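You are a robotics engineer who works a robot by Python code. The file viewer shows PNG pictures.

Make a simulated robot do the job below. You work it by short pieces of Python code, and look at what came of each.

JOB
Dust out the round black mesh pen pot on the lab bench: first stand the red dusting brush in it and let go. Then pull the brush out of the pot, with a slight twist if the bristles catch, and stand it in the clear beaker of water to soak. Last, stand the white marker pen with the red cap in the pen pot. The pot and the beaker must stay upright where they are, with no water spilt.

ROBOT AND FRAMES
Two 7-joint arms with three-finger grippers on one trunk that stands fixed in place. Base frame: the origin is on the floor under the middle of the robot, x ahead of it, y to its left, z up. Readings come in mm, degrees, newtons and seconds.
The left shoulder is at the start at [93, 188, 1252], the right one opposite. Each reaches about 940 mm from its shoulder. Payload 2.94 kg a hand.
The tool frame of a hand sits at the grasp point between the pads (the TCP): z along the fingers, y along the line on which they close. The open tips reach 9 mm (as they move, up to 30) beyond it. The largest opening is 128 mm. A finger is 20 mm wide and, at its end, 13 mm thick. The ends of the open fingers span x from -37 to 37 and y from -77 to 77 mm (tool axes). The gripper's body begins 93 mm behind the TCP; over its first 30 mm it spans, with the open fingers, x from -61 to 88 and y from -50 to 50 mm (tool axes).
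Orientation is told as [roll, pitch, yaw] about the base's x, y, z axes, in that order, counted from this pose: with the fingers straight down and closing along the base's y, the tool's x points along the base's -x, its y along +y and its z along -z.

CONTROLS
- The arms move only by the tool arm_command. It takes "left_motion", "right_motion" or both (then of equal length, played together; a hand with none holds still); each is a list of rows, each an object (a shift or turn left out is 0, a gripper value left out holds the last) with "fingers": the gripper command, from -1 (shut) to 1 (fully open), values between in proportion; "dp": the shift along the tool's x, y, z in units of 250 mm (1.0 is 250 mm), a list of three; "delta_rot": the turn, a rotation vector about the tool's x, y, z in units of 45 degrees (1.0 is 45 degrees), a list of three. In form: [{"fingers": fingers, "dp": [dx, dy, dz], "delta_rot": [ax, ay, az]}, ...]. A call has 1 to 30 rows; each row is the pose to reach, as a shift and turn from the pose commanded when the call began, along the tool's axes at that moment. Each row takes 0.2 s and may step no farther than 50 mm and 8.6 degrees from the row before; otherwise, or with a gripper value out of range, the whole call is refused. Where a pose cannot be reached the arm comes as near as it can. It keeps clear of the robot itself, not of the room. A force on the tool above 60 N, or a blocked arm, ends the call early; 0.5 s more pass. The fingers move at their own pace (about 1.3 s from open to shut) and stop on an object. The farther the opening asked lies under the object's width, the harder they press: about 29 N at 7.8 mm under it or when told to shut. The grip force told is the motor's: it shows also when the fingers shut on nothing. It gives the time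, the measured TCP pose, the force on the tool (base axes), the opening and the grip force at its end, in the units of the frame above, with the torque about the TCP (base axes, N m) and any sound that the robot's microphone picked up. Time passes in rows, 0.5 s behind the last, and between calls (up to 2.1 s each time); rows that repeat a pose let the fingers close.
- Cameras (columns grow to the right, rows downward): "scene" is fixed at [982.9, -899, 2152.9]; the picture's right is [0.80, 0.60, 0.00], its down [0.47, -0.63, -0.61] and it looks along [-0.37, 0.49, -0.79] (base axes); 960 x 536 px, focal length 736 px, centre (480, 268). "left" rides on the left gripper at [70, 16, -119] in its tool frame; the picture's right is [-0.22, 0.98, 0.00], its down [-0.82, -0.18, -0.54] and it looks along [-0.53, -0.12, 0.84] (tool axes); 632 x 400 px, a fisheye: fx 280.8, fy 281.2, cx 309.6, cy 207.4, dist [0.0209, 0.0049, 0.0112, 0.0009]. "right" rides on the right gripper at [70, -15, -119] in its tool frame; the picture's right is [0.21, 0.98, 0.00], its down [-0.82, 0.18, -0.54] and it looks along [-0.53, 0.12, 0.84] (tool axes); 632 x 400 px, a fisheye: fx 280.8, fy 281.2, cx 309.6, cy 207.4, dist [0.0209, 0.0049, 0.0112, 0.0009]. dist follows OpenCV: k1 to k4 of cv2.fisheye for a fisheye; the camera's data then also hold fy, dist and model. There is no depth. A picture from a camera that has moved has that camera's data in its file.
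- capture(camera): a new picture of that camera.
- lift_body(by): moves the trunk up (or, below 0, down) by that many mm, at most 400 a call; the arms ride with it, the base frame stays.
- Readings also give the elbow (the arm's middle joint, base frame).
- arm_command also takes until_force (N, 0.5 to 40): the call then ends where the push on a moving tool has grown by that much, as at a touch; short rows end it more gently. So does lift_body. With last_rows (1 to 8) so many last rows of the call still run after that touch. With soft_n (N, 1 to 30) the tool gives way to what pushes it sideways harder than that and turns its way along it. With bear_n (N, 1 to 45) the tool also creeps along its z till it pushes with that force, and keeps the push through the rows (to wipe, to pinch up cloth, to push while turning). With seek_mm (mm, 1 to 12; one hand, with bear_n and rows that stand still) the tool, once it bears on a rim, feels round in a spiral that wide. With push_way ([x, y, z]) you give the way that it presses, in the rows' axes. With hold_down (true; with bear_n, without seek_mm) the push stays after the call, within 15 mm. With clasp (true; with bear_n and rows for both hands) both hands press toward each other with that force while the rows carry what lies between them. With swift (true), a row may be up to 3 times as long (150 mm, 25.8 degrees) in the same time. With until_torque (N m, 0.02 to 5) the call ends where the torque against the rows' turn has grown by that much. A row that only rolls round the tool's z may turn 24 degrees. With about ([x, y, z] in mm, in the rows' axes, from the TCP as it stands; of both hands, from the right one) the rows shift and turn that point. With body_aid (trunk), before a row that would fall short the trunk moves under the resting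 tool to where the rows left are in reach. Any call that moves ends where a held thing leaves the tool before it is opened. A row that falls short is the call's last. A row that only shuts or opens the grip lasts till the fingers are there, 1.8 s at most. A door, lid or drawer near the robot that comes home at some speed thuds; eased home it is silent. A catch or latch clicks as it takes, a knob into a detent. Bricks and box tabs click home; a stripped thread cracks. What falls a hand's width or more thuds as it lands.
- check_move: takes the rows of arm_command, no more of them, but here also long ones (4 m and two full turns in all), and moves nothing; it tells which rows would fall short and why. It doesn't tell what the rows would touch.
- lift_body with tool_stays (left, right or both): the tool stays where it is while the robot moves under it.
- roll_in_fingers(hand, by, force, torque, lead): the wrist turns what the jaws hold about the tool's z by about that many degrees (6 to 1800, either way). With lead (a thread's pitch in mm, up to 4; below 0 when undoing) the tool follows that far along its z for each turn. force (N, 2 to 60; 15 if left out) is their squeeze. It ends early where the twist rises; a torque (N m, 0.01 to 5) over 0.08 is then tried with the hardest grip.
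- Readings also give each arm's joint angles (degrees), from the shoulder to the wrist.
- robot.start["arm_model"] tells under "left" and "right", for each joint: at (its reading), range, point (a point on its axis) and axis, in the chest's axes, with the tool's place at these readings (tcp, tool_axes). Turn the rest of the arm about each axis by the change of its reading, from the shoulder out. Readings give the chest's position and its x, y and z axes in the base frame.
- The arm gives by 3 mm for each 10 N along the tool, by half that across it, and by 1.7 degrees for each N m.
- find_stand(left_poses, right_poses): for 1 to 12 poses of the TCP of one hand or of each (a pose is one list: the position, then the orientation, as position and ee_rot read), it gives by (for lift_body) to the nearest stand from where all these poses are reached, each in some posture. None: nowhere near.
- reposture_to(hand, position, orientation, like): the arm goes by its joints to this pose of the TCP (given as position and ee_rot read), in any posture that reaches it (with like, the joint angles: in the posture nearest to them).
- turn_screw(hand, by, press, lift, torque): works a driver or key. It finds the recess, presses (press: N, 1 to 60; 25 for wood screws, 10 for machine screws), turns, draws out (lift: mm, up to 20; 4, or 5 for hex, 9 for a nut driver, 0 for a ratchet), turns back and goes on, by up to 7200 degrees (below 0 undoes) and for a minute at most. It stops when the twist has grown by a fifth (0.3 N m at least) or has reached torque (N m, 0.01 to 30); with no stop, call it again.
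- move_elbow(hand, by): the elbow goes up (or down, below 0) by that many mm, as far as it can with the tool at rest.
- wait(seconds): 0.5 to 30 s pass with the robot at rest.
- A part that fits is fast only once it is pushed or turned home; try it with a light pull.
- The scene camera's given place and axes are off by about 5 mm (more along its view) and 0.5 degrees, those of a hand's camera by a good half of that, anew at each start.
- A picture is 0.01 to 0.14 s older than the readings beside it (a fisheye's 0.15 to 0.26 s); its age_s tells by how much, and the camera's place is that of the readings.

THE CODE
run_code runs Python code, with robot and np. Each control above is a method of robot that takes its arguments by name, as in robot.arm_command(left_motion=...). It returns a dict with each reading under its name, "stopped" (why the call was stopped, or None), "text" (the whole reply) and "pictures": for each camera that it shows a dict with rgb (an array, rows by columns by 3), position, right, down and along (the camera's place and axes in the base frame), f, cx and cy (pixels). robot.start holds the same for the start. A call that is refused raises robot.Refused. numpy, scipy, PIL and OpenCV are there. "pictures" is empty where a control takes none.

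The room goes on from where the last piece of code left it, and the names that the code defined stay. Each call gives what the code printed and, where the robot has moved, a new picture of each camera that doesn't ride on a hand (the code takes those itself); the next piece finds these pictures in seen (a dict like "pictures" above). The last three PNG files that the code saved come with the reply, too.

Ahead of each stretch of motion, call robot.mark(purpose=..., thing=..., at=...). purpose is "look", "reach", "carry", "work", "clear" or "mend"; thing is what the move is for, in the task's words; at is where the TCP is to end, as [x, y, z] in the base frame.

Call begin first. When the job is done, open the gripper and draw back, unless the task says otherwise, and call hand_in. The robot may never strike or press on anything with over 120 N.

Request:
begin()

```text
The code runs in /workdir/runs/start0.
time: 0.0
left_position: [580.4, 68.4, 1254.2]
left_ee_rot: [0.1, -0.1, 0.1]
left_ft_force: [0.4, -0.3, -0.6]
left_ft_torque: [0.01, 0.01, 0.02]
left_opening: 127.6
left_grip_force: 0.0
left_joint angles: [131.2, 57.9, -73.1, 85.6, -69.0, 105.1, -119.5]
left_elbow: [395.3, 333.0, 1391.8]
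right_position: [453.3, -361.1, 1271.7]
right_ee_rot: [0.0, -0.1, 0.0]
right_ft_force: [-0.4, -0.4, -0.3]
right_ft_torque: [0.03, 0.02, -0.02]
right_opening: 128.3
right_grip_force: 0.0
right_joint angles: [18.4, 124.0, 27.5, 98.8, 125.3, -100.9, 27.8]
right_elbow: [153.5, -493.5, 1427.1]
trunk travel left (down, up): [-444.0, 103.0]
chest position: [45.8, 0.2, 1236.8]
chest axes: [[0.9064, 0.0, -0.4224], [0.0, 1.0, 0.0], [0.4224, 0.0, 0.9064]]
at 0 s; pictures: scene
```

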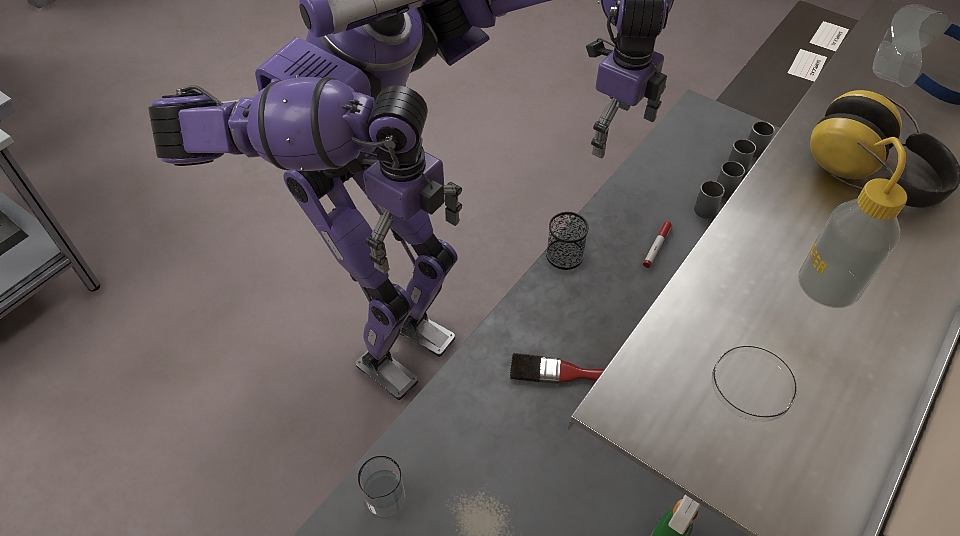

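```python
from PIL import Image
import cv2, json
print({k:v for k,v in robot.start.items() if k not in('pictures','text')})
pics={}
for c in ['scene','left','right']:
    r=robot.capture(camera=c)
    p=r['pictures'][c]; pics[c]=p
    print(c,{k:v for k,v in p.items() if k!='rgb'})
    im=Image.fromarray(p['rgb']); im=im.resize((im.width*2,im.height*2),Image.LANCZOS); im.save(f'{c}0.png')
```

```text
{'stopped': None, 'time': 0.0, 'left_position': [580.4, 68.4, 1254.2], 'left_ee_rot': [0.1, -0.1, 0.1], 'left_ft_force': [0.4, -0.3, -0.6], 'left_ft_torque': [0.01, 0.01, 0.02], 'left_opening': 127.6, 'left_grip_force': 0.0, 'left_joint angles': [131.2, 57.9, -73.1, 85.6, -69.0, 105.1, -119.5], 'left_elbow': [395.3, 333.0, 1391.8], 'right_position': [453.3, -361.1, 1271.7], 'right_ee_rot': [0.0, -0.1, 0.0], 'right_ft_force': [-0.4, -0.4, -0.3], 'right_ft_torque': [0.03, 0.02, -0.02], 'right_opening': 128.3, 'right_grip_force': 0.0, 'right_joint angles': [18.4, 124.0, 27.5, 98.8, 125.3, -100.9, 27.8], 'right_elbow': [153.5, -493.5, 1427.1], 'trunk travel left (down, up)': [-444.0, 103.0], 'chest position': [45.8, 0.2, 1236.8], 'chest axes': [[0.9064, 0.0, -0.4224], [0.0, 1.0, 0.0], [0.4224, 0.0, 0.9064]], 'arm_model': {'left': {'at': [131.17, 57.9, -73.11, 85.57, -68.95, 105.09, -119.5], 'range': [[-66.0, 170.0], [-23.0, 147.0], [-147.0, 147.0], [2.0, 144.0], [-164.0, 164.0], [-115.0, 115.0], [-172.0, 172.0]], 'point': [[20.0, 125.6, 0.0], [36.2, 188.0, 34.2], [98.6, 239.9, 107.3], [252.7, 333.6, 289.9], [304.4, 260.3, 356.9], [377.9, 68.5, 457.0], [401.1, 68.5, 407.1]], 'axis': [[0.0, -0.9553, -0.2955], [-0.6583, -0.2225, 0.7191], [-0.5706, -0.4756, -0.6695], [0.7725, -0.0344, -0.634], [-0.3218, 0.8396, -0.4377], [0.7883, 0.4936, 0.3673], [-0.4226, 0.0005, 0.9063]], 'slides':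 [False, False, False, False, False, False, False], 'tcp': [478.5, 68.4, 241.2], 'tool_axes': [[-0.9063, -0.0013, -0.4226], [-0.001, 1.0, -0.001], [0.4226, -0.0005, -0.9063]]}, 'right': {'at': [18.38, 123.97, 27.54, 98.8, 125.32, -100.89, 27.81], 'range': [[-66.0, 170.0], [-23.0, 147.0], [-147.0, 147.0], [2.0, 144.0], [-164.0, 164.0], [-115.0, 115.0], [-172.0, 172.0]], 'point': [[20.0, -125.6, 0.0], [26.8, -198.3, 1.1], [16.9, -289.3, 60.5], [15.6, -491.3, 219.0], [92.2, -466.2, 296.7], [253.9, -361.6, 419.7], [277.1, -361.6, 369.8]], 'axis': [[0.0, -0.9553, 0.2955], [-0.949, -0.0932, -0.3012], [-0.091, -0.8337, 0.5446], [-0.7065, 0.4395, 0.5547], [0.7075, 0.4579, 0.5383], [0.4226, -0.8846, 0.1971], [0.4225, 0.0, -0.9063]], 'slides': [False, False, False, False, False, False, False], 'tcp': [354.5, -361.6, 204.0], 'tool_axes': [[-0.9063, 0.0002, -0.4225], [0.0002, 1.0, 0.0001], [0.4225, 0.0, -0.9063]]}}}
scene {'position': array([ 982.9, -899. , 2152.9]), 'right': array([0.8013, 0.5982, 0.    ]), 'down': array([ 0.4726, -0.6331, -0.6131]), 'along': array([-0.3667,  0.4913, -0.79  ]), 'f': 736.3, 'cx': 480.0, 'cy': 268.0, 'age_s': 0.061}
left {'position': array([ 511.5,   82.8, 1371.5]), 'right': array([2.114e-01, 9.774e-01, 7.000e-04]), 'down': array([ 0.8218, -0.1781,  0.5413]), 'along': array([ 0.5291, -0.1138, -0.8409]), 'f': 280.8, 'cx': 309.6, 'cy': 207.4, 'fy': 281.2, 'dist': array([0.0209, 0.0049, 0.0112, 0.0009]), 'model': 'fisheye', 'age_s': 0.174}
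right {'position': array([ 383.8, -376.7, 1390.8]), 'right': array([-0.2162,  0.9763,  0.001 ]), 'down': array([0.8212, 0.1813, 0.5411]), 'along': array([ 0.5282,  0.1178, -0.841 ]), 'f': 280.8, 'cx': 309.6, 'cy': 207.4, 'fy': 281.2, 'dist': array([0.0209, 0.0049, 0.0112, 0.0009]), 'model': 'fisheye', 'age_s': 0.219}
at 0 s; pictures: scene0.png, left0.png, right0.png
```

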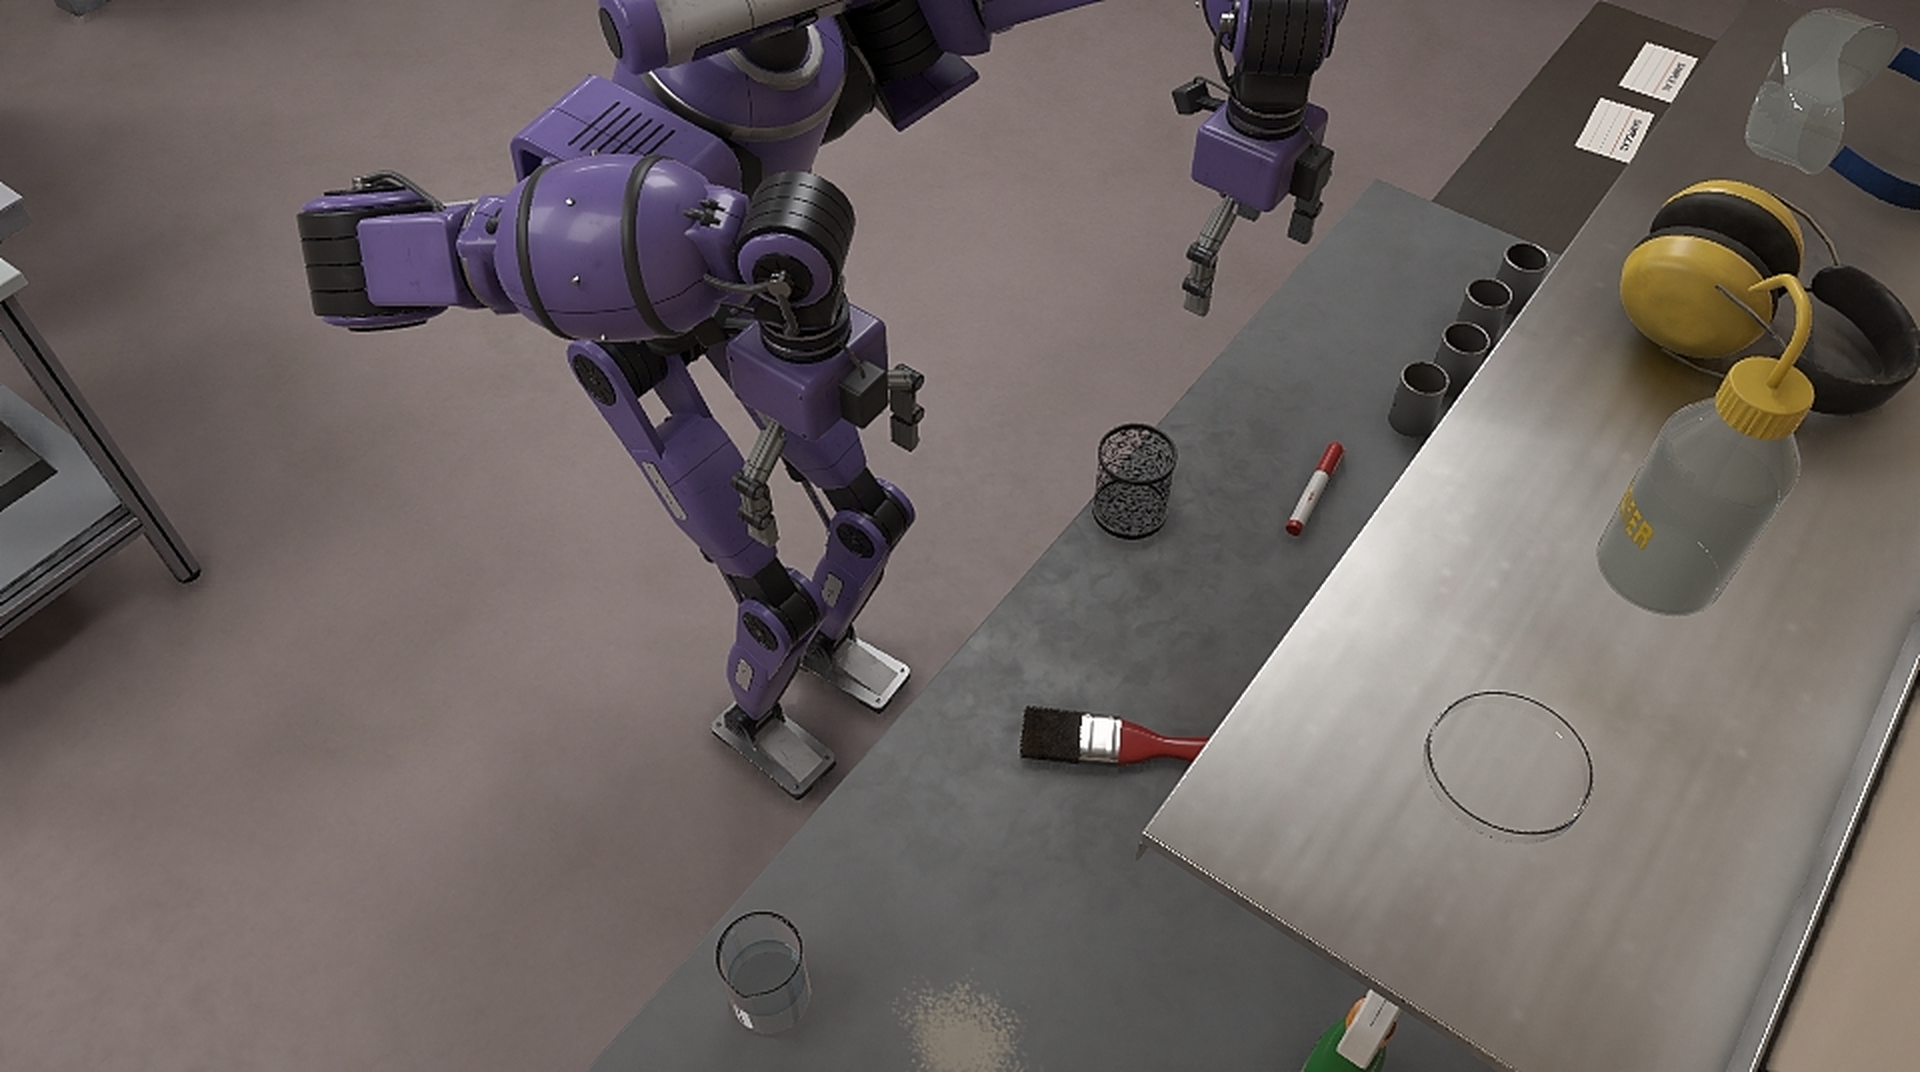

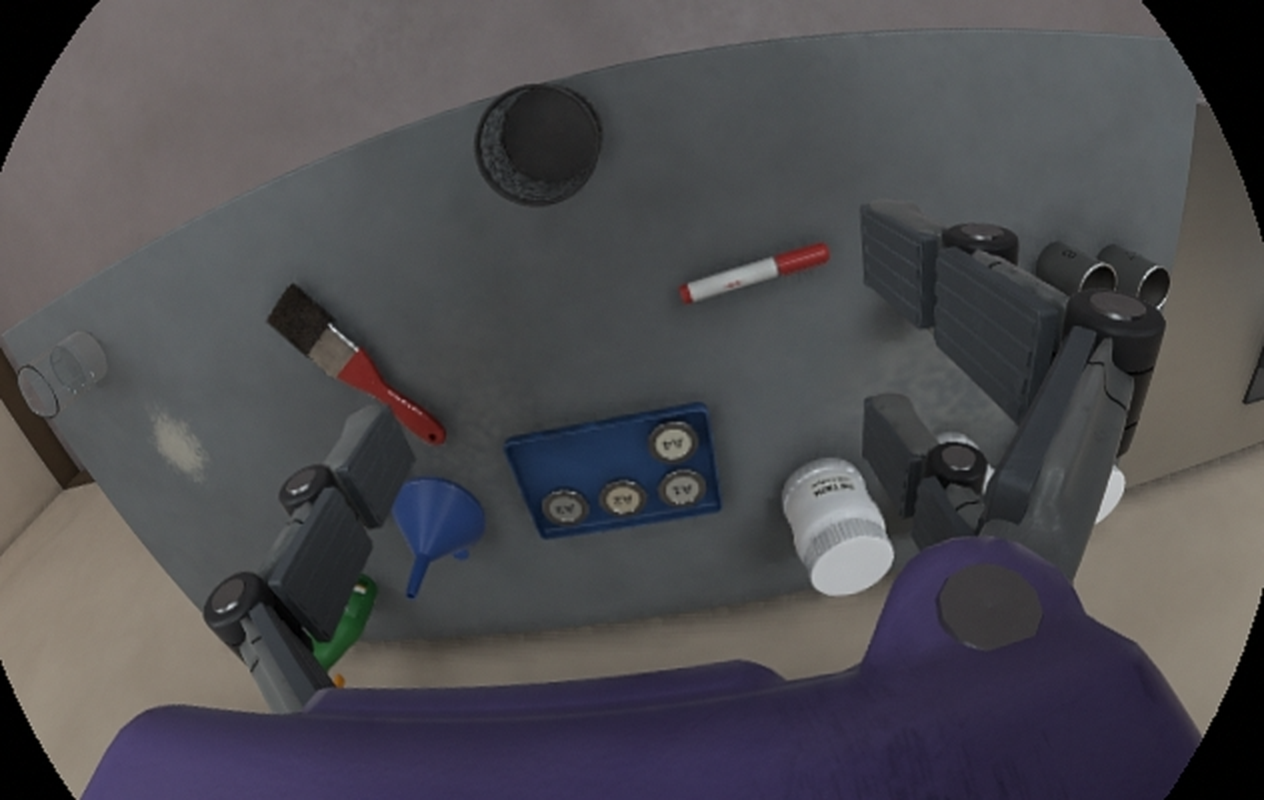

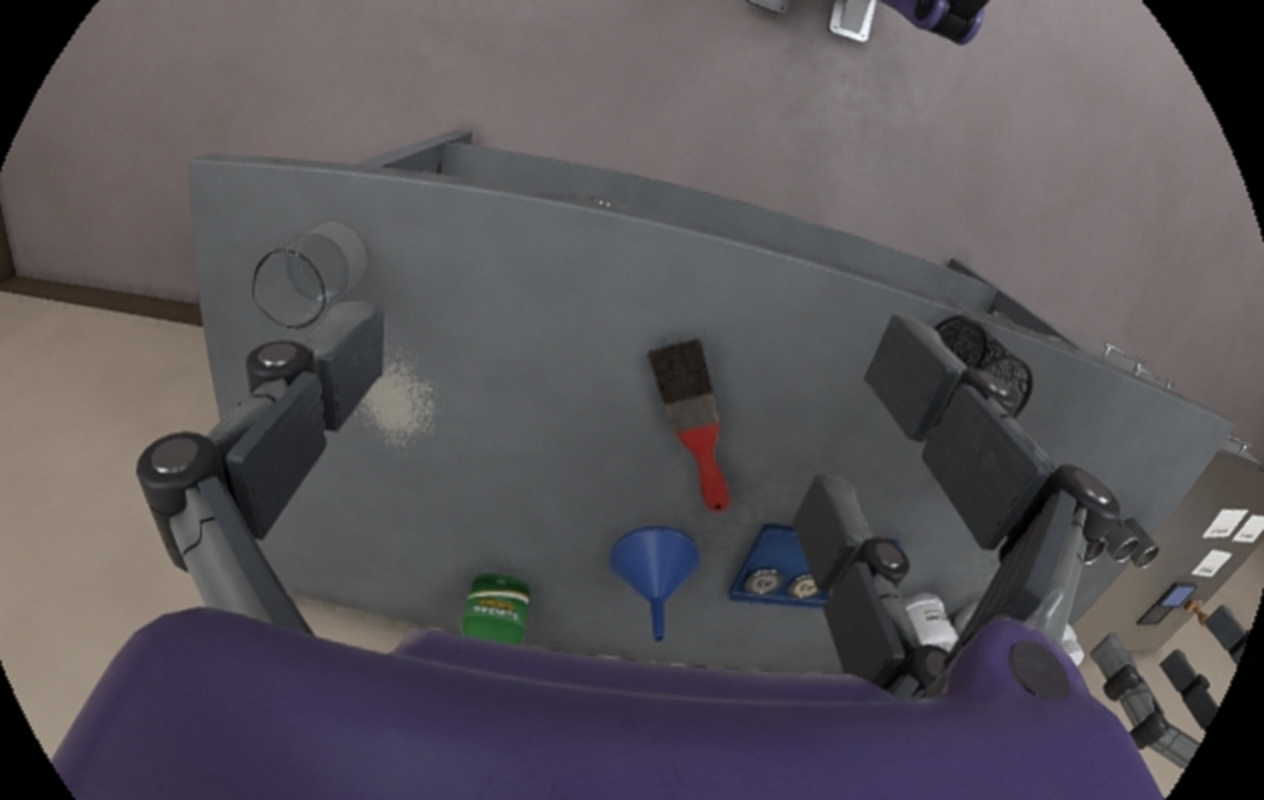

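```python
from scipy.spatial.transform import Rotation as Rot
from scipy.optimize import least_squares
from PIL import ImageDraw
def ray(p,u,v):
    if p.get('model')=='fisheye':
        x=(u-p['cx'])/p['f']; y=(v-p['cy'])/p['fy']; td=np.hypot(x,y); k=p['dist']; t=td
        for _ in range(20):
            t-= (t*(1+k[0]*t**2+k[1]*t**4+k[2]*t**6+k[3]*t**8)-td)/(1+3*k[0]*t**2+5*k[1]*t**4+7*k[2]*t**6+9*k[3]*t**8)
        s=np.sin(t)/max(td,1e-9); d=np.array([x*s,y*s,np.cos(t)])
    else:
        d=np.array([(u-p['cx'])/p['f'],(v-p['cy'])/p['f'],1.]); d/=np.linalg.norm(d)
    w=d[0]*np.array(p['right'])+d[1]*np.array(p['down'])+d[2]*np.array(p['along'])
    return np.array(p['position'],float), w/np.linalg.norm(w)
def proj(p,X):
    X=np.asarray(X,float); d=X-np.array(p['position'])
    x=d@np.array(p['right']); y=d@np.array(p['down']); z=d@np.array(p['along'])
    if p.get('model')=='fisheye':
        r=np.hypot(x,y); t=np.arctan2(r,z); k=p['dist']; td=t*(1+k[0]*t**2+k[1]*t**4+k[2]*t**6+k[3]*t**8)
        return np.stack([p['cx']+p['f']*td*x/r,p['cy']+p['fy']*td*y/r],-1)
    return np.stack([p['cx']+p['f']*x/z,p['cy']+p['f']*y/z],-1)
def tri(obs):
    A=np.zeros((3,3));b=np.zeros(3)
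    for p,u,v in obs:
        o,d=ray(p,u,v); M=np.eye(3)-np.outer(d,d); A+=M;b+=M@o
    X=np.linalg.solve(A,b)
    return X,[np.round(proj(p,X)-[u,v],1) for p,u,v in obs]
def onz(p,u,v,z):
    o,d=ray(p,u,v); return o+d*(z-o[2])/d[2]
def crop(p,box,s,name=None,pts=None,grid=10,gain=1.0):
    x0,y0,x1,y1=box
    a=p['rgb']
    if gain!=1: a=(255*(a/255.)**(1/gain)).astype(np.uint8)
    im=Image.fromarray(a).crop(box).resize(((x1-x0)*s,(y1-y0)*s),Image.BICUBIC)
    d=ImageDraw.Draw(im)
    if grid:
        for x in range(-(-x0//grid)*grid,x1,grid):
            X=(x-x0+.5)*s; d.line([X,0,X,6],fill='yellow'); d.text((X+2,6),str(x),fill='yellow')
        for y in range(-(-y0//grid)*grid,y1,grid):
            Y=(y-y0+.5)*s; d.line([0,Y,6,Y],fill='yellow'); d.text((8,Y-5),str(y),fill='yellow')
    if pts is not None:
        for q in pts:
            X=(q[0]-x0+.5)*s;Y=(q[1]-y0+.5)*s; d.ellipse([X-1.5,Y-1.5,X+1.5,Y+1.5],fill='cyan')
    if name: im.save(name)
    return im
S,L,Rr=pics['scene'],pics['left'],pics['right']
crop(S,(490,190,700,400),5,'a.png',gain=1.3)
crop(L,(120,30,430,240),4,'b.png',gain=1.3)
crop(Rr,(300,150,400,270),8,'c.png',gain=1.3)
```

```text
at 0 s; pictures: a.png, b.png, c.png
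```

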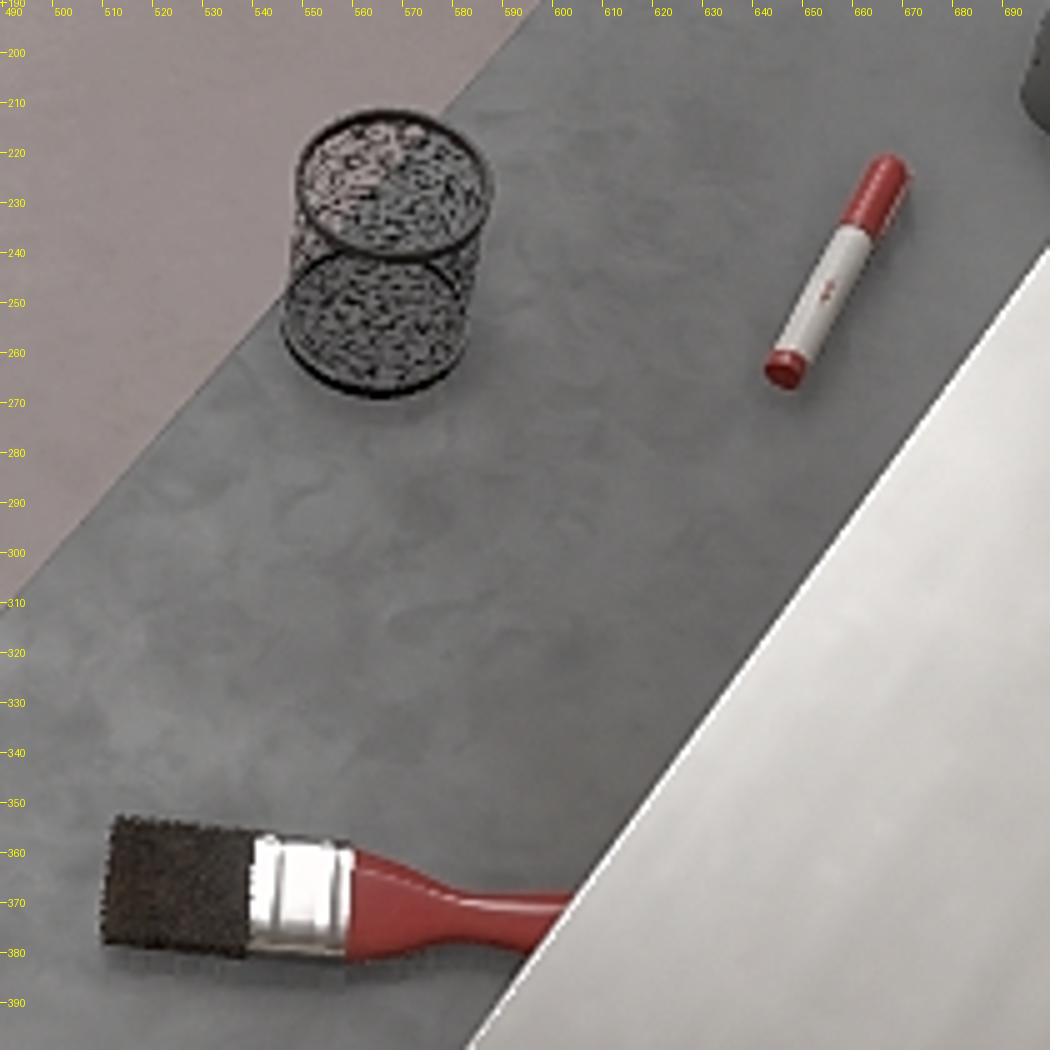

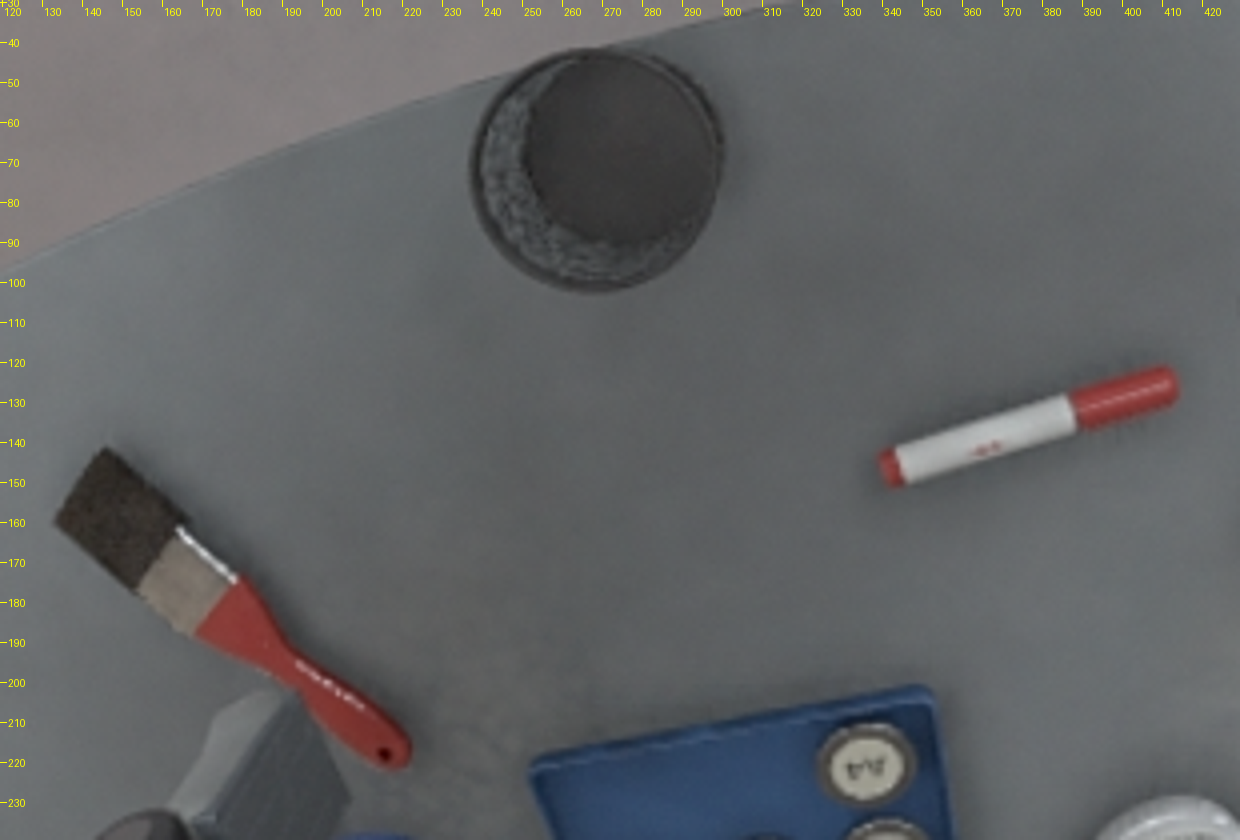

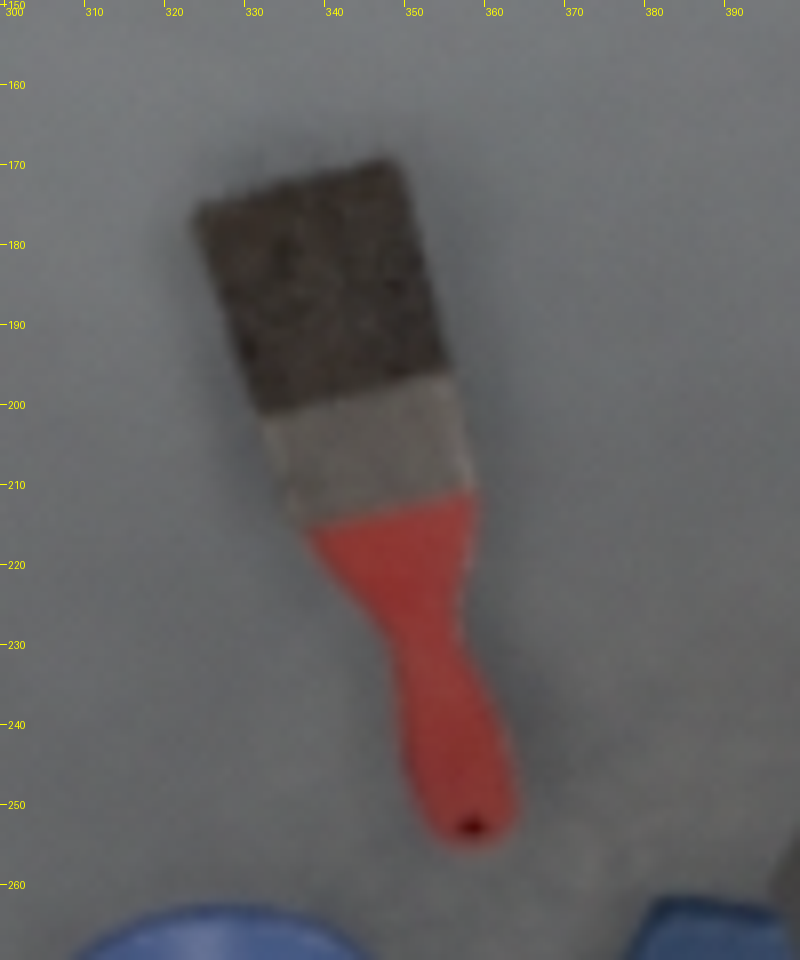

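```python
np.set_printoptions(precision=1,suppress=True,linewidth=160)
def cS(x,y): return (S,490+x/5-.5,190+y/5-.5)
def cL(x,y): return (L,120+x/4-.5,30+y/4-.5)
def cR(x,y): return (Rr,300+x/8-.5,150+y/8-.5)
F={'hole':[cL(385,753),cR(472,826)],
'ferr/red mid':[cS(351,903),cL(215,605),cR(391,511)],
'ferr/bris mid':[cS(251,890),cL(157,558),cR(355,393)],
'tip mid':[cS(109,878),cL(80,485),cR(295,181)],
'tip corner +y':[cS(116,817),cL(105,448),cR(397,158)],
'tip corner -y':[cS(102,938),cL(54,521),cR(192,206)],
'cap/white':[cS(859,231),cL(1073,412)],
'end/white':[cS(791,360),cL(901,465)],
'cap end':[cS(893,166),cL(1177,383)],
'pen end':[cS(784,373),cL(880,470)],
'pot top':[cS(393,186),cL(597,170)],
'pot bot':[cS(375,326),cL(620,147)],
}
for k,o in F.items(): print(k,*tri(o))
crop(S,(340,440,430,530),10,'a.png',gain=1.3)
crop(Rr,(110,95,210,185),10,'b.png',gain=1.3)
crop(L,(0,150,80,230),10,'c.png',gain=1.3)
```

```text
hole [ 782.1 -173.   913.3] [array([ 0. , -0.7]), array([-0.2,  0.5])]
ferr/red mid [ 680.7 -230.7  911.4] [array([ 2. , -0.9]), array([-0.7, -0.8]), array([-1.1, -0.7])]
ferr/bris mid [ 647.7 -250.1  913.1] [array([ 2.3, -0.6]), array([-0.9, -1. ]), array([-1.1, -0.7])]
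tip mid [ 599.4 -277.9  908.3] [array([1.8, 0.1]), array([-1. , -1.9]), array([-0.9,  0.5])]
tip corner +y [ 586.6 -254.9  909.2] [array([1.9, 0.5]), array([-1.3, -1.6]), array([-0.2,  0.2])]
tip corner -y [ 611.9 -301.1  909.1] [array([ 1.6, -0.3]), array([-0.6, -2.1]), array([-1.4,  0.9])]
cap/white [675.8 183.  915.9] [array([ 0.9, -0.3]), array([-0.9, -0.8])]
end/white [686.9 105.2 911.7] [array([ 1.4, -0.3]), array([-1.3, -1.2])]
cap end [669.8 230.5 913.1] [array([ 1.6, -0.6]), array([-1.6, -1.3])]
pen end [687.7  96.2 912.2] [array([ 1.2, -0.3]), array([-1., -1.])]
pot top [529.9  21.9 992.2] [array([2. , 0.3]), array([-2. , -2.4])]
pot bot [529.9  20.  901.5] [array([1.1, 0.2]), array([-0.9, -1.1])]
at 0 s; pictures: a.png, b.png, c.png
```

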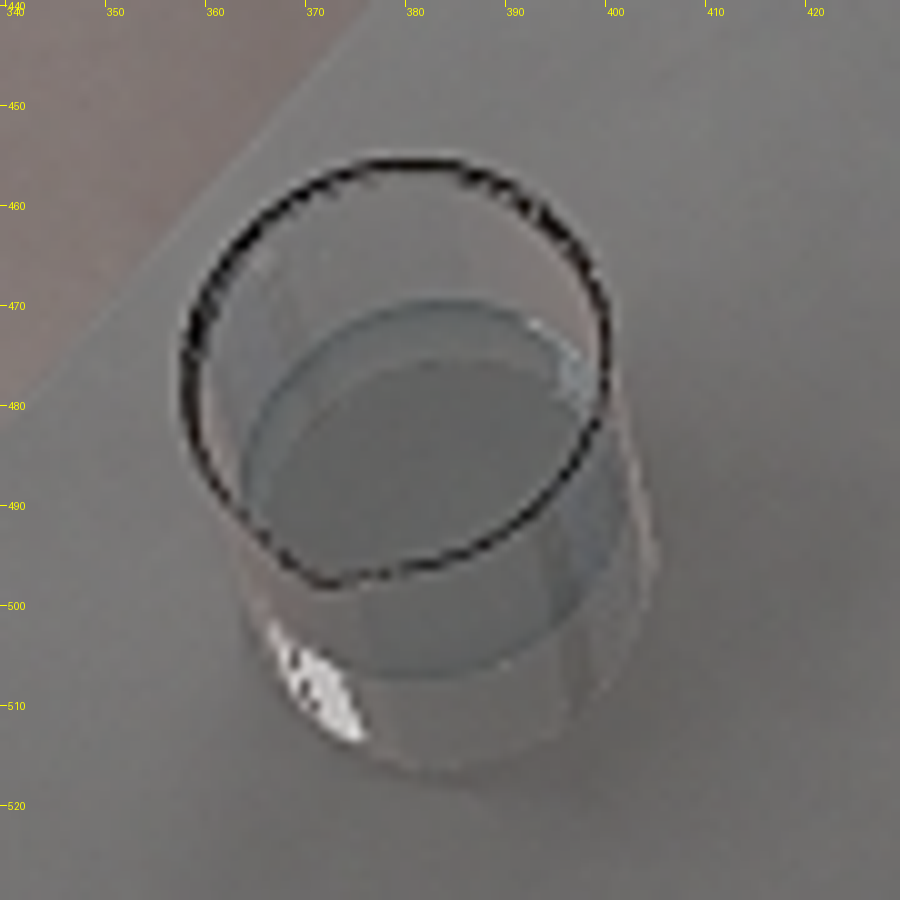

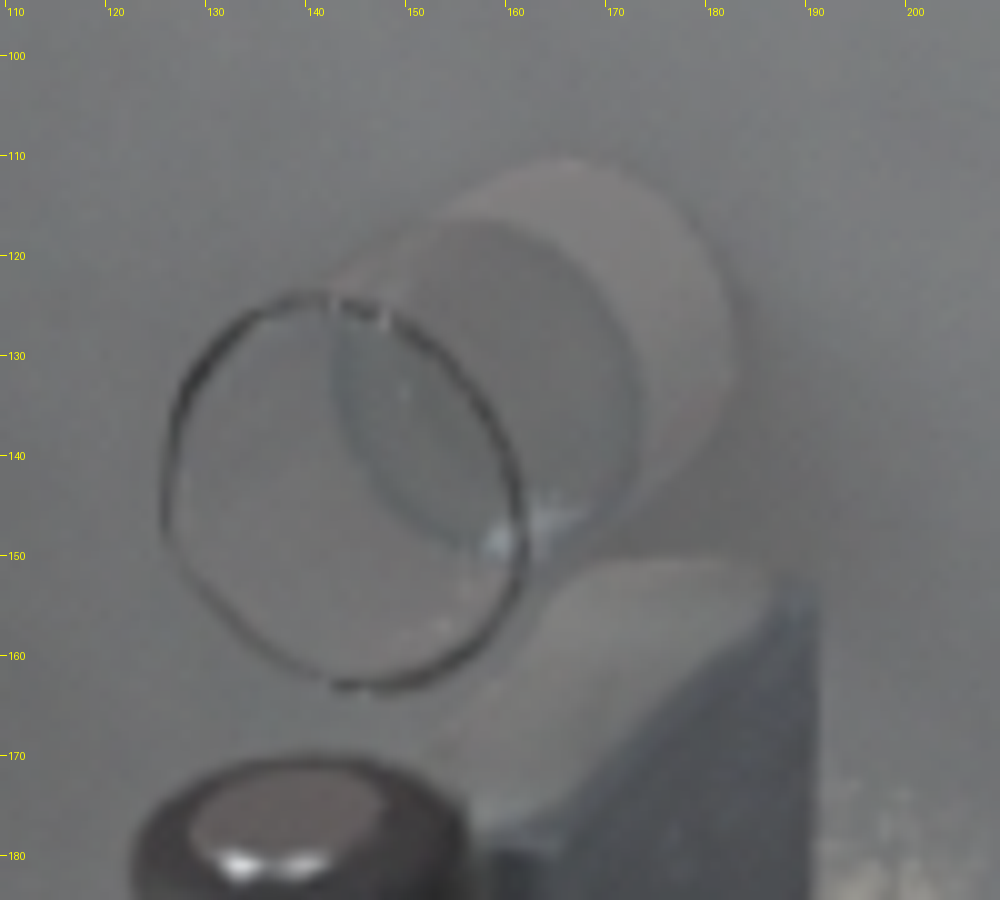

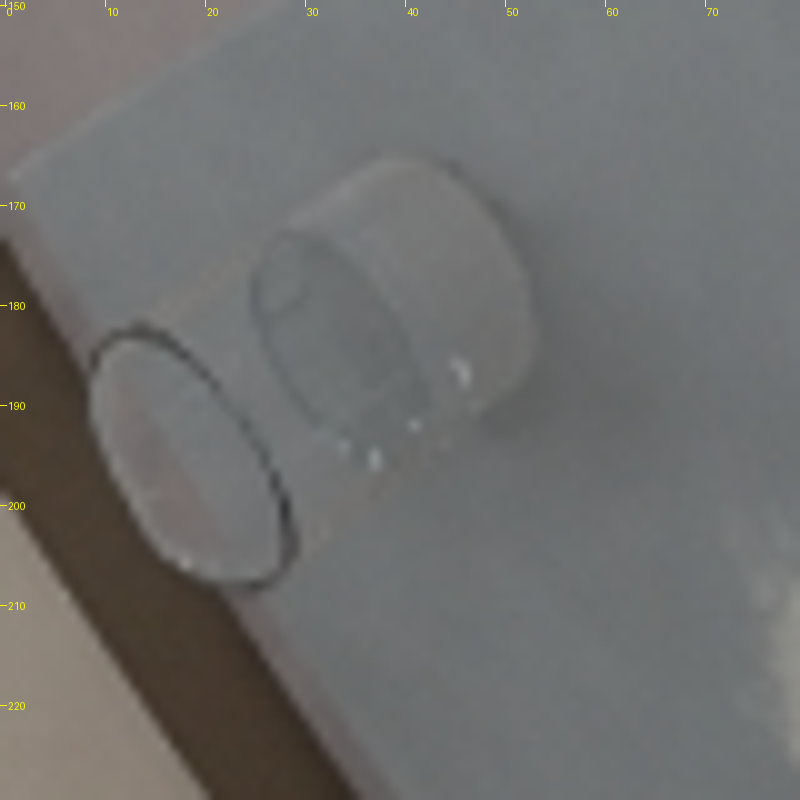

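```python
def cp(box,s,pts): return [(box[0]+x/s-.5,box[1]+y/s-.5) for x,y in pts]
circ={
'beak_top':{'scene':cp((340,440),10,[(410,163),(300,198),(245,245),(200,325),(190,400),(490,182),(550,225),(597,295),(605,360),(578,460),(510,528),(440,562)]),
 'right':cp((110,95),10,[(310,299),(250,320),(195,385),(172,450),(420,340),(480,410),(518,500),(520,580),(480,648),(410,686),(340,686),(270,655)]),
 'left':cp((0,150),10,[(135,329),(100,350),(180,350),(240,420),(283,500),(290,555),(250,586)])},
'water':{'scene':cp((340,440),10,[(440,300),(330,335),(265,410),(243,490),(400,680),(500,665),(580,600)]),
 'right':cp((110,95),10,[(480,218),(560,245),(620,320),(643,420),(333,370),(360,460),(430,535)])},
'beak_bot':{'scene':cp((340,440),10,[(450,358),(340,395),(450,773),(560,738),(630,660),(655,560)]),
 'right':cp((110,95),10,[(570,157),(650,185),(715,260),(737,340),(715,425)]),
 'left':cp((0,150),10,[(410,155),(470,185),(520,260),(537,330),(520,385)])},
'pot_top':{'scene':cp((490,190),5,[(393,112),(335,130),(301,180),(325,232),(395,259),(460,240),(488,190),(460,135)]),
 'left':cp((120,30),4,[(600,51),(520,79),(476,165),(510,254),(597,289),(683,249),(720,160),(685,83)])},
'pot_bot':{'scene':cp((490,190),5,[(285,325),(310,372),(380,394),(440,373),(465,325),(320,268)]),
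 'left':cp((120,30),4,[(524,150),(555,220),(620,243),(550,80)])},
}
cams={'scene':S,'left':L,'right':Rr}
def adj(p,q):
    R=Rot.from_rotvec(np.radians(q[3:])).as_matrix(); o=dict(p)
    o['position']=p['position']+q[:3]
    for k in('right','down','along'): o[k]=R@p[k]
    return o
def nm(p): return [k for k,v in cams.items() if v is p][0]
PF={k:[(nm(o[0]),o[1],o[2]) for o in v] for k,v in F.items() if not k.startswith('pot')}
C0={'beak_top':[570,-640,995,36],'water':[570,-640,935,33],'beak_bot':[570,-640,900,35],'pot_top':[530,21,995,40],'pot_bot':[530,21,902,40]}
def unpack(x):
    cs={k:adj(cams[k],x[6*i:6*i+6]) for i,k in enumerate(cams)}
    n=18; P={k:x[n+3*i:n+3*i+3] for i,k in enumerate(PF)}; n+=3*len(PF)
    C={k:x[n+4*i:n+4*i+4] for i,k in enumerate(circ)}
    return cs,P,C
def res(x):
    cs,P,C=unpack(x); r=[]
    for i,k in enumerate(cams):
        s=1 if k=='scene' else .6
        r+=list(x[6*i:6*i+3]/(4*s))+list(x[6*i+3:6*i+6]/(.35*s))
    for k,v in PF.items():
        for c,u,w in v: r+=list((proj(cs[c],P[k])-[u,w])/.5)
    for k,v in circ.items():
        for c,pts in v.items():
            for u,w in pts:
                X=onz(cs[c],u,w,C[k][2]); r.append((np.hypot(*(X[:2]-C[k][:2]))-C[k][3])/.8)
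    for a,b in[('beak_top','water'),('beak_top','beak_bot'),('pot_top','pot_bot')]: r+=list((C[a][:2]-C[b][:2])/.5)
    r.append((C['pot_bot'][2]-2-C['beak_bot'][2])/1.5)
    return np.array(r)
x0=np.r_[np.zeros(18),np.concatenate([tri(F[k])[0] for k in PF]),np.concatenate([C0[k] for k in circ])]
sol=least_squares(res,x0); cs,P,C=unpack(sol.x)
print(np.round(sol.x[:18].reshape(3,6),2).tolist(),np.sqrt(np.mean(sol.fun**2)))
for k,v in {**P,**C}.items(): print(k,v)
zt=900
print('back edge',[onz(cs['left'],u/2,v/2,zt) for u,v in[(400,640),(600,625),(780,598)]],[onz(cs['right'],u/2,v/2,zt) for u,v in[(300,597),(600,657),(800,672)]])
print('front edge',[onz(cs['scene'],u/2,v/2,zt) for u,v in[(590,1070),(1000,600),(1378,180)]])
for z in (1400,1450,1500,1550):
    print(z,[onz(cs['scene'],u/2,v/2,z) for u,v in[(1143,831),(1560,255),(1515,1070),(1765,1070),(1920,700)]])
print('funnel',[onz(cs['right'],u/2,v/2,zt) for u,v in[(612,555),(655,528),(700,555)]],tri([(cs['right'],659/2,637/2),(cs['left'],411/2,594/2)]))
print('tray',[onz(cs['left'],u/2,v/2,zt+15) for u,v in[(505,440),(707,403),(720,511),(543,538)]])
print('cups',[onz(cs['scene'],u/2,v/2,zt) for u,v in[(1412,418)]])
print('green', onz(cs['right'],498/2,590/2,zt))
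print('white jar', onz(cs['left'],822/2,495/2,zt))
```

```text
[[1.58, 3.63, 1.44, -0.0, -0.14, -0.02], [-1.8, -0.64, -0.54, 0.2, -0.1, -0.08], [1.23, -0.67, 0.02, 0.13, 0.02, -0.16]] 0.8274131023442762
hole [ 782.6 -173.3  912.5]
ferr/red mid [ 682.6 -229.2  910.5]
ferr/bris mid [ 649.5 -248.4  912.2]
tip mid [ 601.  -276.   907.4]
tip corner +y [ 588.2 -253.   908.4]
tip corner -y [ 613.4 -299.3  908.1]
cap/white [678.1 186.2 913.6]
end/white [689.1 107.9 910.2]
cap end [672.5 234.6 910.3]
pen end [689.8  98.8 910.8]
beak_top [ 573.6 -616.8  991.3   34.3]
water [ 573.4 -616.7  936.4   33. ]
beak_bot [ 573.2 -616.8  901.    36.2]
pot_top [532.1  23.8 994.3  39.8]
pot_bot [531.9  22.9 903.1  39.4]
back edge [array([1138.3, -399.5,  900. ]), array([1141.9,  -80.8,  900. ]), array([1145.5,  171.1,  900. ])] [array([1133.4, -727.6,  900. ]), array([1139.4, -241.6,  900. ]), array([1139.7,  106.6,  900. ])]
front edge [array([ 496.5, -757.3,  900. ]), array([ 490. , -158.6,  900. ]), array([493.1, 694.5, 900. ])]
1400 [array([ 844. , -532.9, 1400. ]), array([ 840.5,   63.5, 1400. ]), array([1065.9, -532.3, 1400. ]), array([1167.4, -456.5, 1400. ]), array([1169.7, -182.5, 1400. ])]
1450 [array([ 853.3, -556.9, 1450. ]), array([ 850.1,   -0.1, 1450. ]), array([1060.5, -556.4, 1450. ]), array([1155.3, -485.6, 1450. ]), array([1157.4, -229.7, 1450. ])]
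1500 [array([ 862.6, -580.9, 1500. ]), array([ 859.6,  -63.6, 1500. ]), array([1055.1, -580.4, 1500. ]), array([1143.1, -514.7, 1500. ]), array([1145.2, -277. , 1500. ])]
1550 [array([ 871.9, -605. , 1550. ]), array([ 869.2, -127.2, 1550. ]), array([1049.7, -604.5, 1550. ]), array([1131. , -543.8, 1550. ]), array([1132.9, -324.2, 1550. ])]
funnel [array([ 901.5, -272.2,  900. ]), array([ 843.6, -231. ,  900. ]), array([ 879.5, -162. ,  900. ])] (array([ 896.7, -218.6, 1022.4]), [array([-0.,  0.]), array([ 0. , -0.1])])
tray [array([802.2, -97.2, 915. ]), array([802.5, 106.9, 915. ]), array([945.8, 103.9, 915. ]), array([ 943.4, -100. ,  915. ])]
cups [array([719.5, 332.6, 900. ])]
green [1008.4 -410.2  900. ]
white jar [966.  226.2 900. ]
at 0 s; pictures: none, as the robot has not moved
```

```python
def rect(p,o,ex,ey,xr,yr,s=4,gain=1.3,grid=10):
    xs=np.arange(xr[0],xr[1],1/s); ys=np.arange(yr[1],yr[0],-1/s)
    X,Y=np.meshgrid(xs,ys); W=np.array(o)+X[...,None]*np.array(ex)+Y[...,None]*np.array(ey)
    uv=proj(p,W).astype(np.float32)
    a=cv2.remap(p['rgb'],uv[...,0],uv[...,1],cv2.INTER_CUBIC)
    a=(255*(a/255.)**(1/gain)).astype(np.uint8)
    im=Image.fromarray(a); d=ImageDraw.Draw(im)
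    for x in range(-(-xr[0]//grid)*grid,xr[1],grid):
        d.text(((x-xr[0])*s+2,2),str(x),fill='yellow')
        for y in range(-(-yr[0]//grid)*grid,yr[1],grid):
            u=(x-xr[0])*s;v=(yr[1]-y)*s; d.ellipse([u-1,v-1,u+1,v+1],fill='cyan' if y==0 else 'yellow')
    for y in range(-(-yr[0]//grid)*grid,yr[1],grid): d.text((2,(yr[1]-y)*s-5),str(y),fill='yellow')
    return im
def vstack(ims,name):
    W=max(i.width for i in ims); im=Image.new('RGB',(W,sum(i.height for i in ims))); y=0
    for i in ims: im.paste(i,(0,y)); y+=i.height
    im.save(name)
def hstack(ims,name):
    H=max(i.height for i in ims); im=Image.new('RGB',(sum(i.width for i in ims),H)); x=0
    for i in ims: im.paste(i,(x,0)); x+=i.width
    im.save(name)
b=P['hole']-P['tip mid']; b[2]=0; b/=np.linalg.norm(b); n=np.array([-b[1],b[0],0]); print(b.tolist(),np.degrees(np.arctan2(b[1],b[0])))
o=P['tip mid'].copy(); o[2]=909
vstack([rect(cs[k],o,b,n,(-20,240),(-40,40)) for k in cs],'a.png')
R0=np.diag([-1.,1,-1])
def rpy2R(e): return Rot.from_euler('xyz',e,degrees=True).as_matrix()@R0
def R2rpy(R): return Rot.from_matrix(R@R0.T).as_euler('xyz',degrees=True)
AM=robot.start['arm_model']
def fk(h,q,st=None):
    st=st or robot.start
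    m=AM[h]; R=np.eye(3); t=np.zeros(3); pts=[];axs=[]
    for i in range(7):
        p=np.array(m['point'][i]); a=np.array(m['axis'][i]); a=a/np.linalg.norm(a)
        pts.append(R@p+t); axs.append(R@a)
        Ri=Rot.from_rotvec(a*np.radians(q[i]-m['at'][i])).as_matrix()
        t=t+R@(p-Ri@p); R=R@Ri
    Cc=np.array(st['chest axes']).T; c=np.array(st['chest position'])
    return Cc@(R@np.array(m['tcp'])+t)+c, Cc@R@np.array(m['tool_axes']).T, np.array(pts)@Cc.T+c, np.array(axs)@Cc.T
for h in('left','right'):
    p,R,pts,axs=fk(h,robot.start[h+'_joint angles']); print(p,R2rpy(R)); print(pts)
crop(S,(340,80,480,290),5,'b.png',gain=1.3)
crop(S,(570,0,690,170),6,'c.png',gain=1.3)
```

```text
[0.8704292204699661, 0.49229358329359413, 0.0] 29.491443948581754
[ 581.4   68.6 1253.6] [ 0.  -0.1  0. ]
[[  63.9  125.8 1228.4]
 [  93.1  188.2 1252.5]
 [ 180.5  240.1 1292.5]
 [ 397.2  333.8 1393. ]
 [ 472.3  260.4 1431.9]
 [ 581.1   68.5 1491.7]
 [ 581.1   68.6 1436.6]]
[ 453.3 -361.5 1272. ] [-0.1  0.  -0. ]
[[  63.9 -125.4 1228.4]
 [  70.6 -198.1 1226.5]
 [  86.7 -289.1 1284.5]
 [ 152.4 -491.  1428.9]
 [ 254.7 -465.9 1466.9]
 [ 453.2 -361.3 1510. ]
 [ 453.2 -361.4 1455. ]]
at 0 s; pictures: a.png, b.png, c.png
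```

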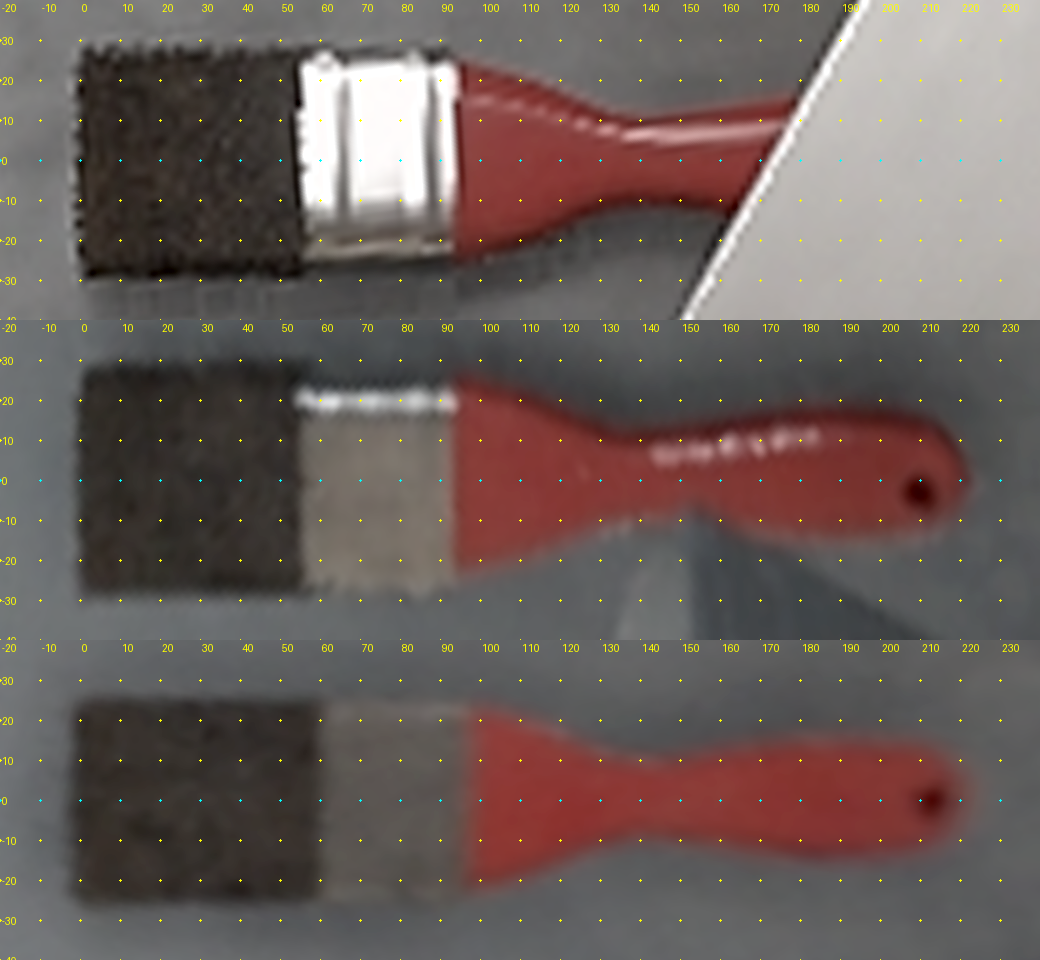

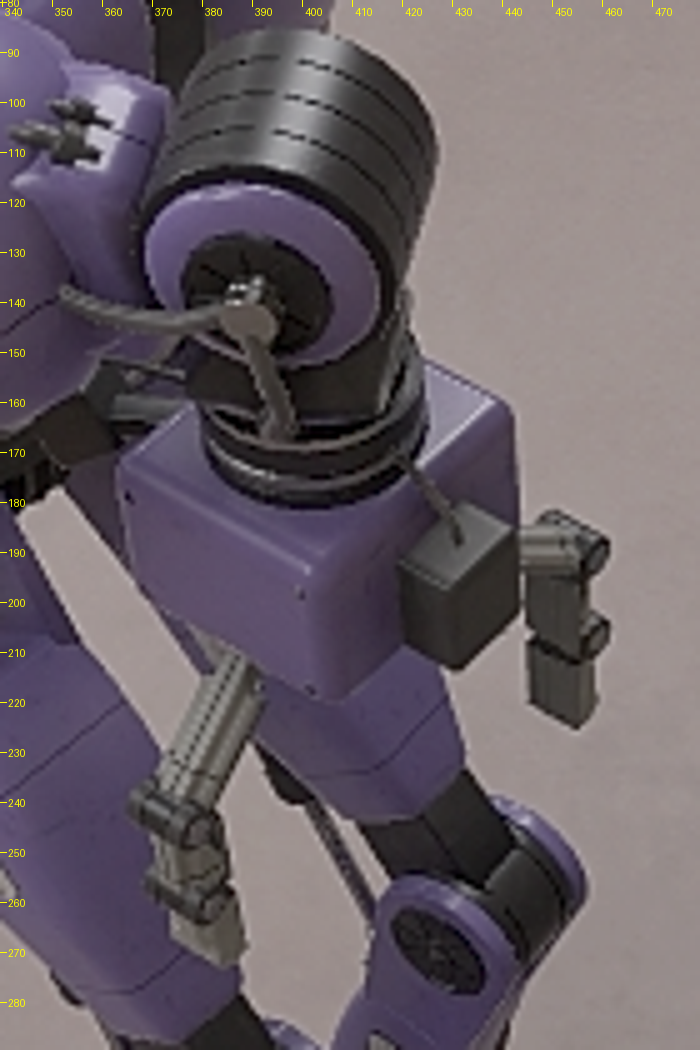

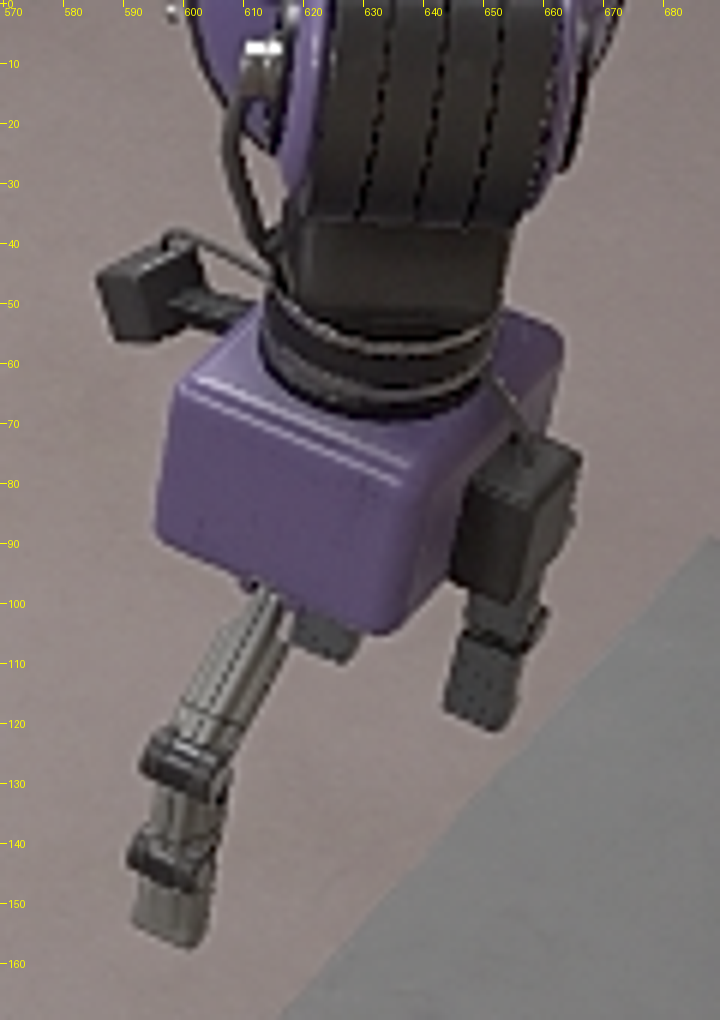

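```python
st=dict(robot.start)
cmd={h:(np.array(st[h+'_position'],float),rpy2R(st[h+'_ee_rot'])) for h in('left','right')}
def row(h,p,R,f=None):
    p0,Rc=cmd[h]
    r={'dp':(Rc.T@(np.array(p)-p0)/250).tolist(),'delta_rot':(np.degrees(Rot.from_matrix(Rc.T@R).as_rotvec())/45).tolist()}
    if f is not None: r['fingers']=float(f)
    return r
def ori(az,down,camtop=False):
    # fingers point toward azimuth az, 'down' degrees below the horizontal
    a,d=np.radians(az),np.radians(down)
    h=np.array([np.cos(a),np.sin(a),0]); z=h*np.cos(d)-np.array([0,0,1])*np.sin(d)
    x=-h*np.sin(d)-np.array([0,0,1])*np.cos(d)
    if camtop: x=-x
    return np.column_stack([x,np.cross(z,x),z])
def chk(h,poses):
    r=robot.check_move(**{h+'_motion':[row(h,p,R) for p,R in poses]}); return r
g=o+185*b; g[2]=932; print(g)
RA=ori(29.5,90)
r=chk('right',[(g+[0,0,100],RA),(g,RA)]); print({k:v for k,v in r.items() if k!='pictures'})
print(robot.find_stand(right_poses=[list(g)+list(R2rpy(RA))]))
r=chk('left',[(g+[0,0,100],RA),(g,RA)]); print(r['text'])
```

```text
[ 762.  -184.9  932. ]
{'stopped': None, 'text': 'right hand would fall short: row 1, 2 (row 1: joint 2 at its end (1 is at the shoulder); short by 168.0 mm and 12.0 degrees; another posture of the arm reaches the last pose; with body_aid the robot looks for a place from which the rows are in reach)', 'right hand would fall short': 'row 1, 2 (row 1: joint 2 at its end (1 is at the shoulder); short by 168.0 mm and 12.0 degrees; another posture of the arm reaches the last pose; with body_aid the robot looks for a place from which the rows are in reach)'}
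{'stopped': None, 'text': 'by: None', 'by': None, 'pictures': {}}
left hand would fall short: row 1, 2 (row 1: the arm is stretched; short by 89.0 mm and 7.0 degrees; no clear posture reaches the last pose from here; with body_aid the robot looks for a place from which the rows are in reach)
at 0 s; pictures: scene
```

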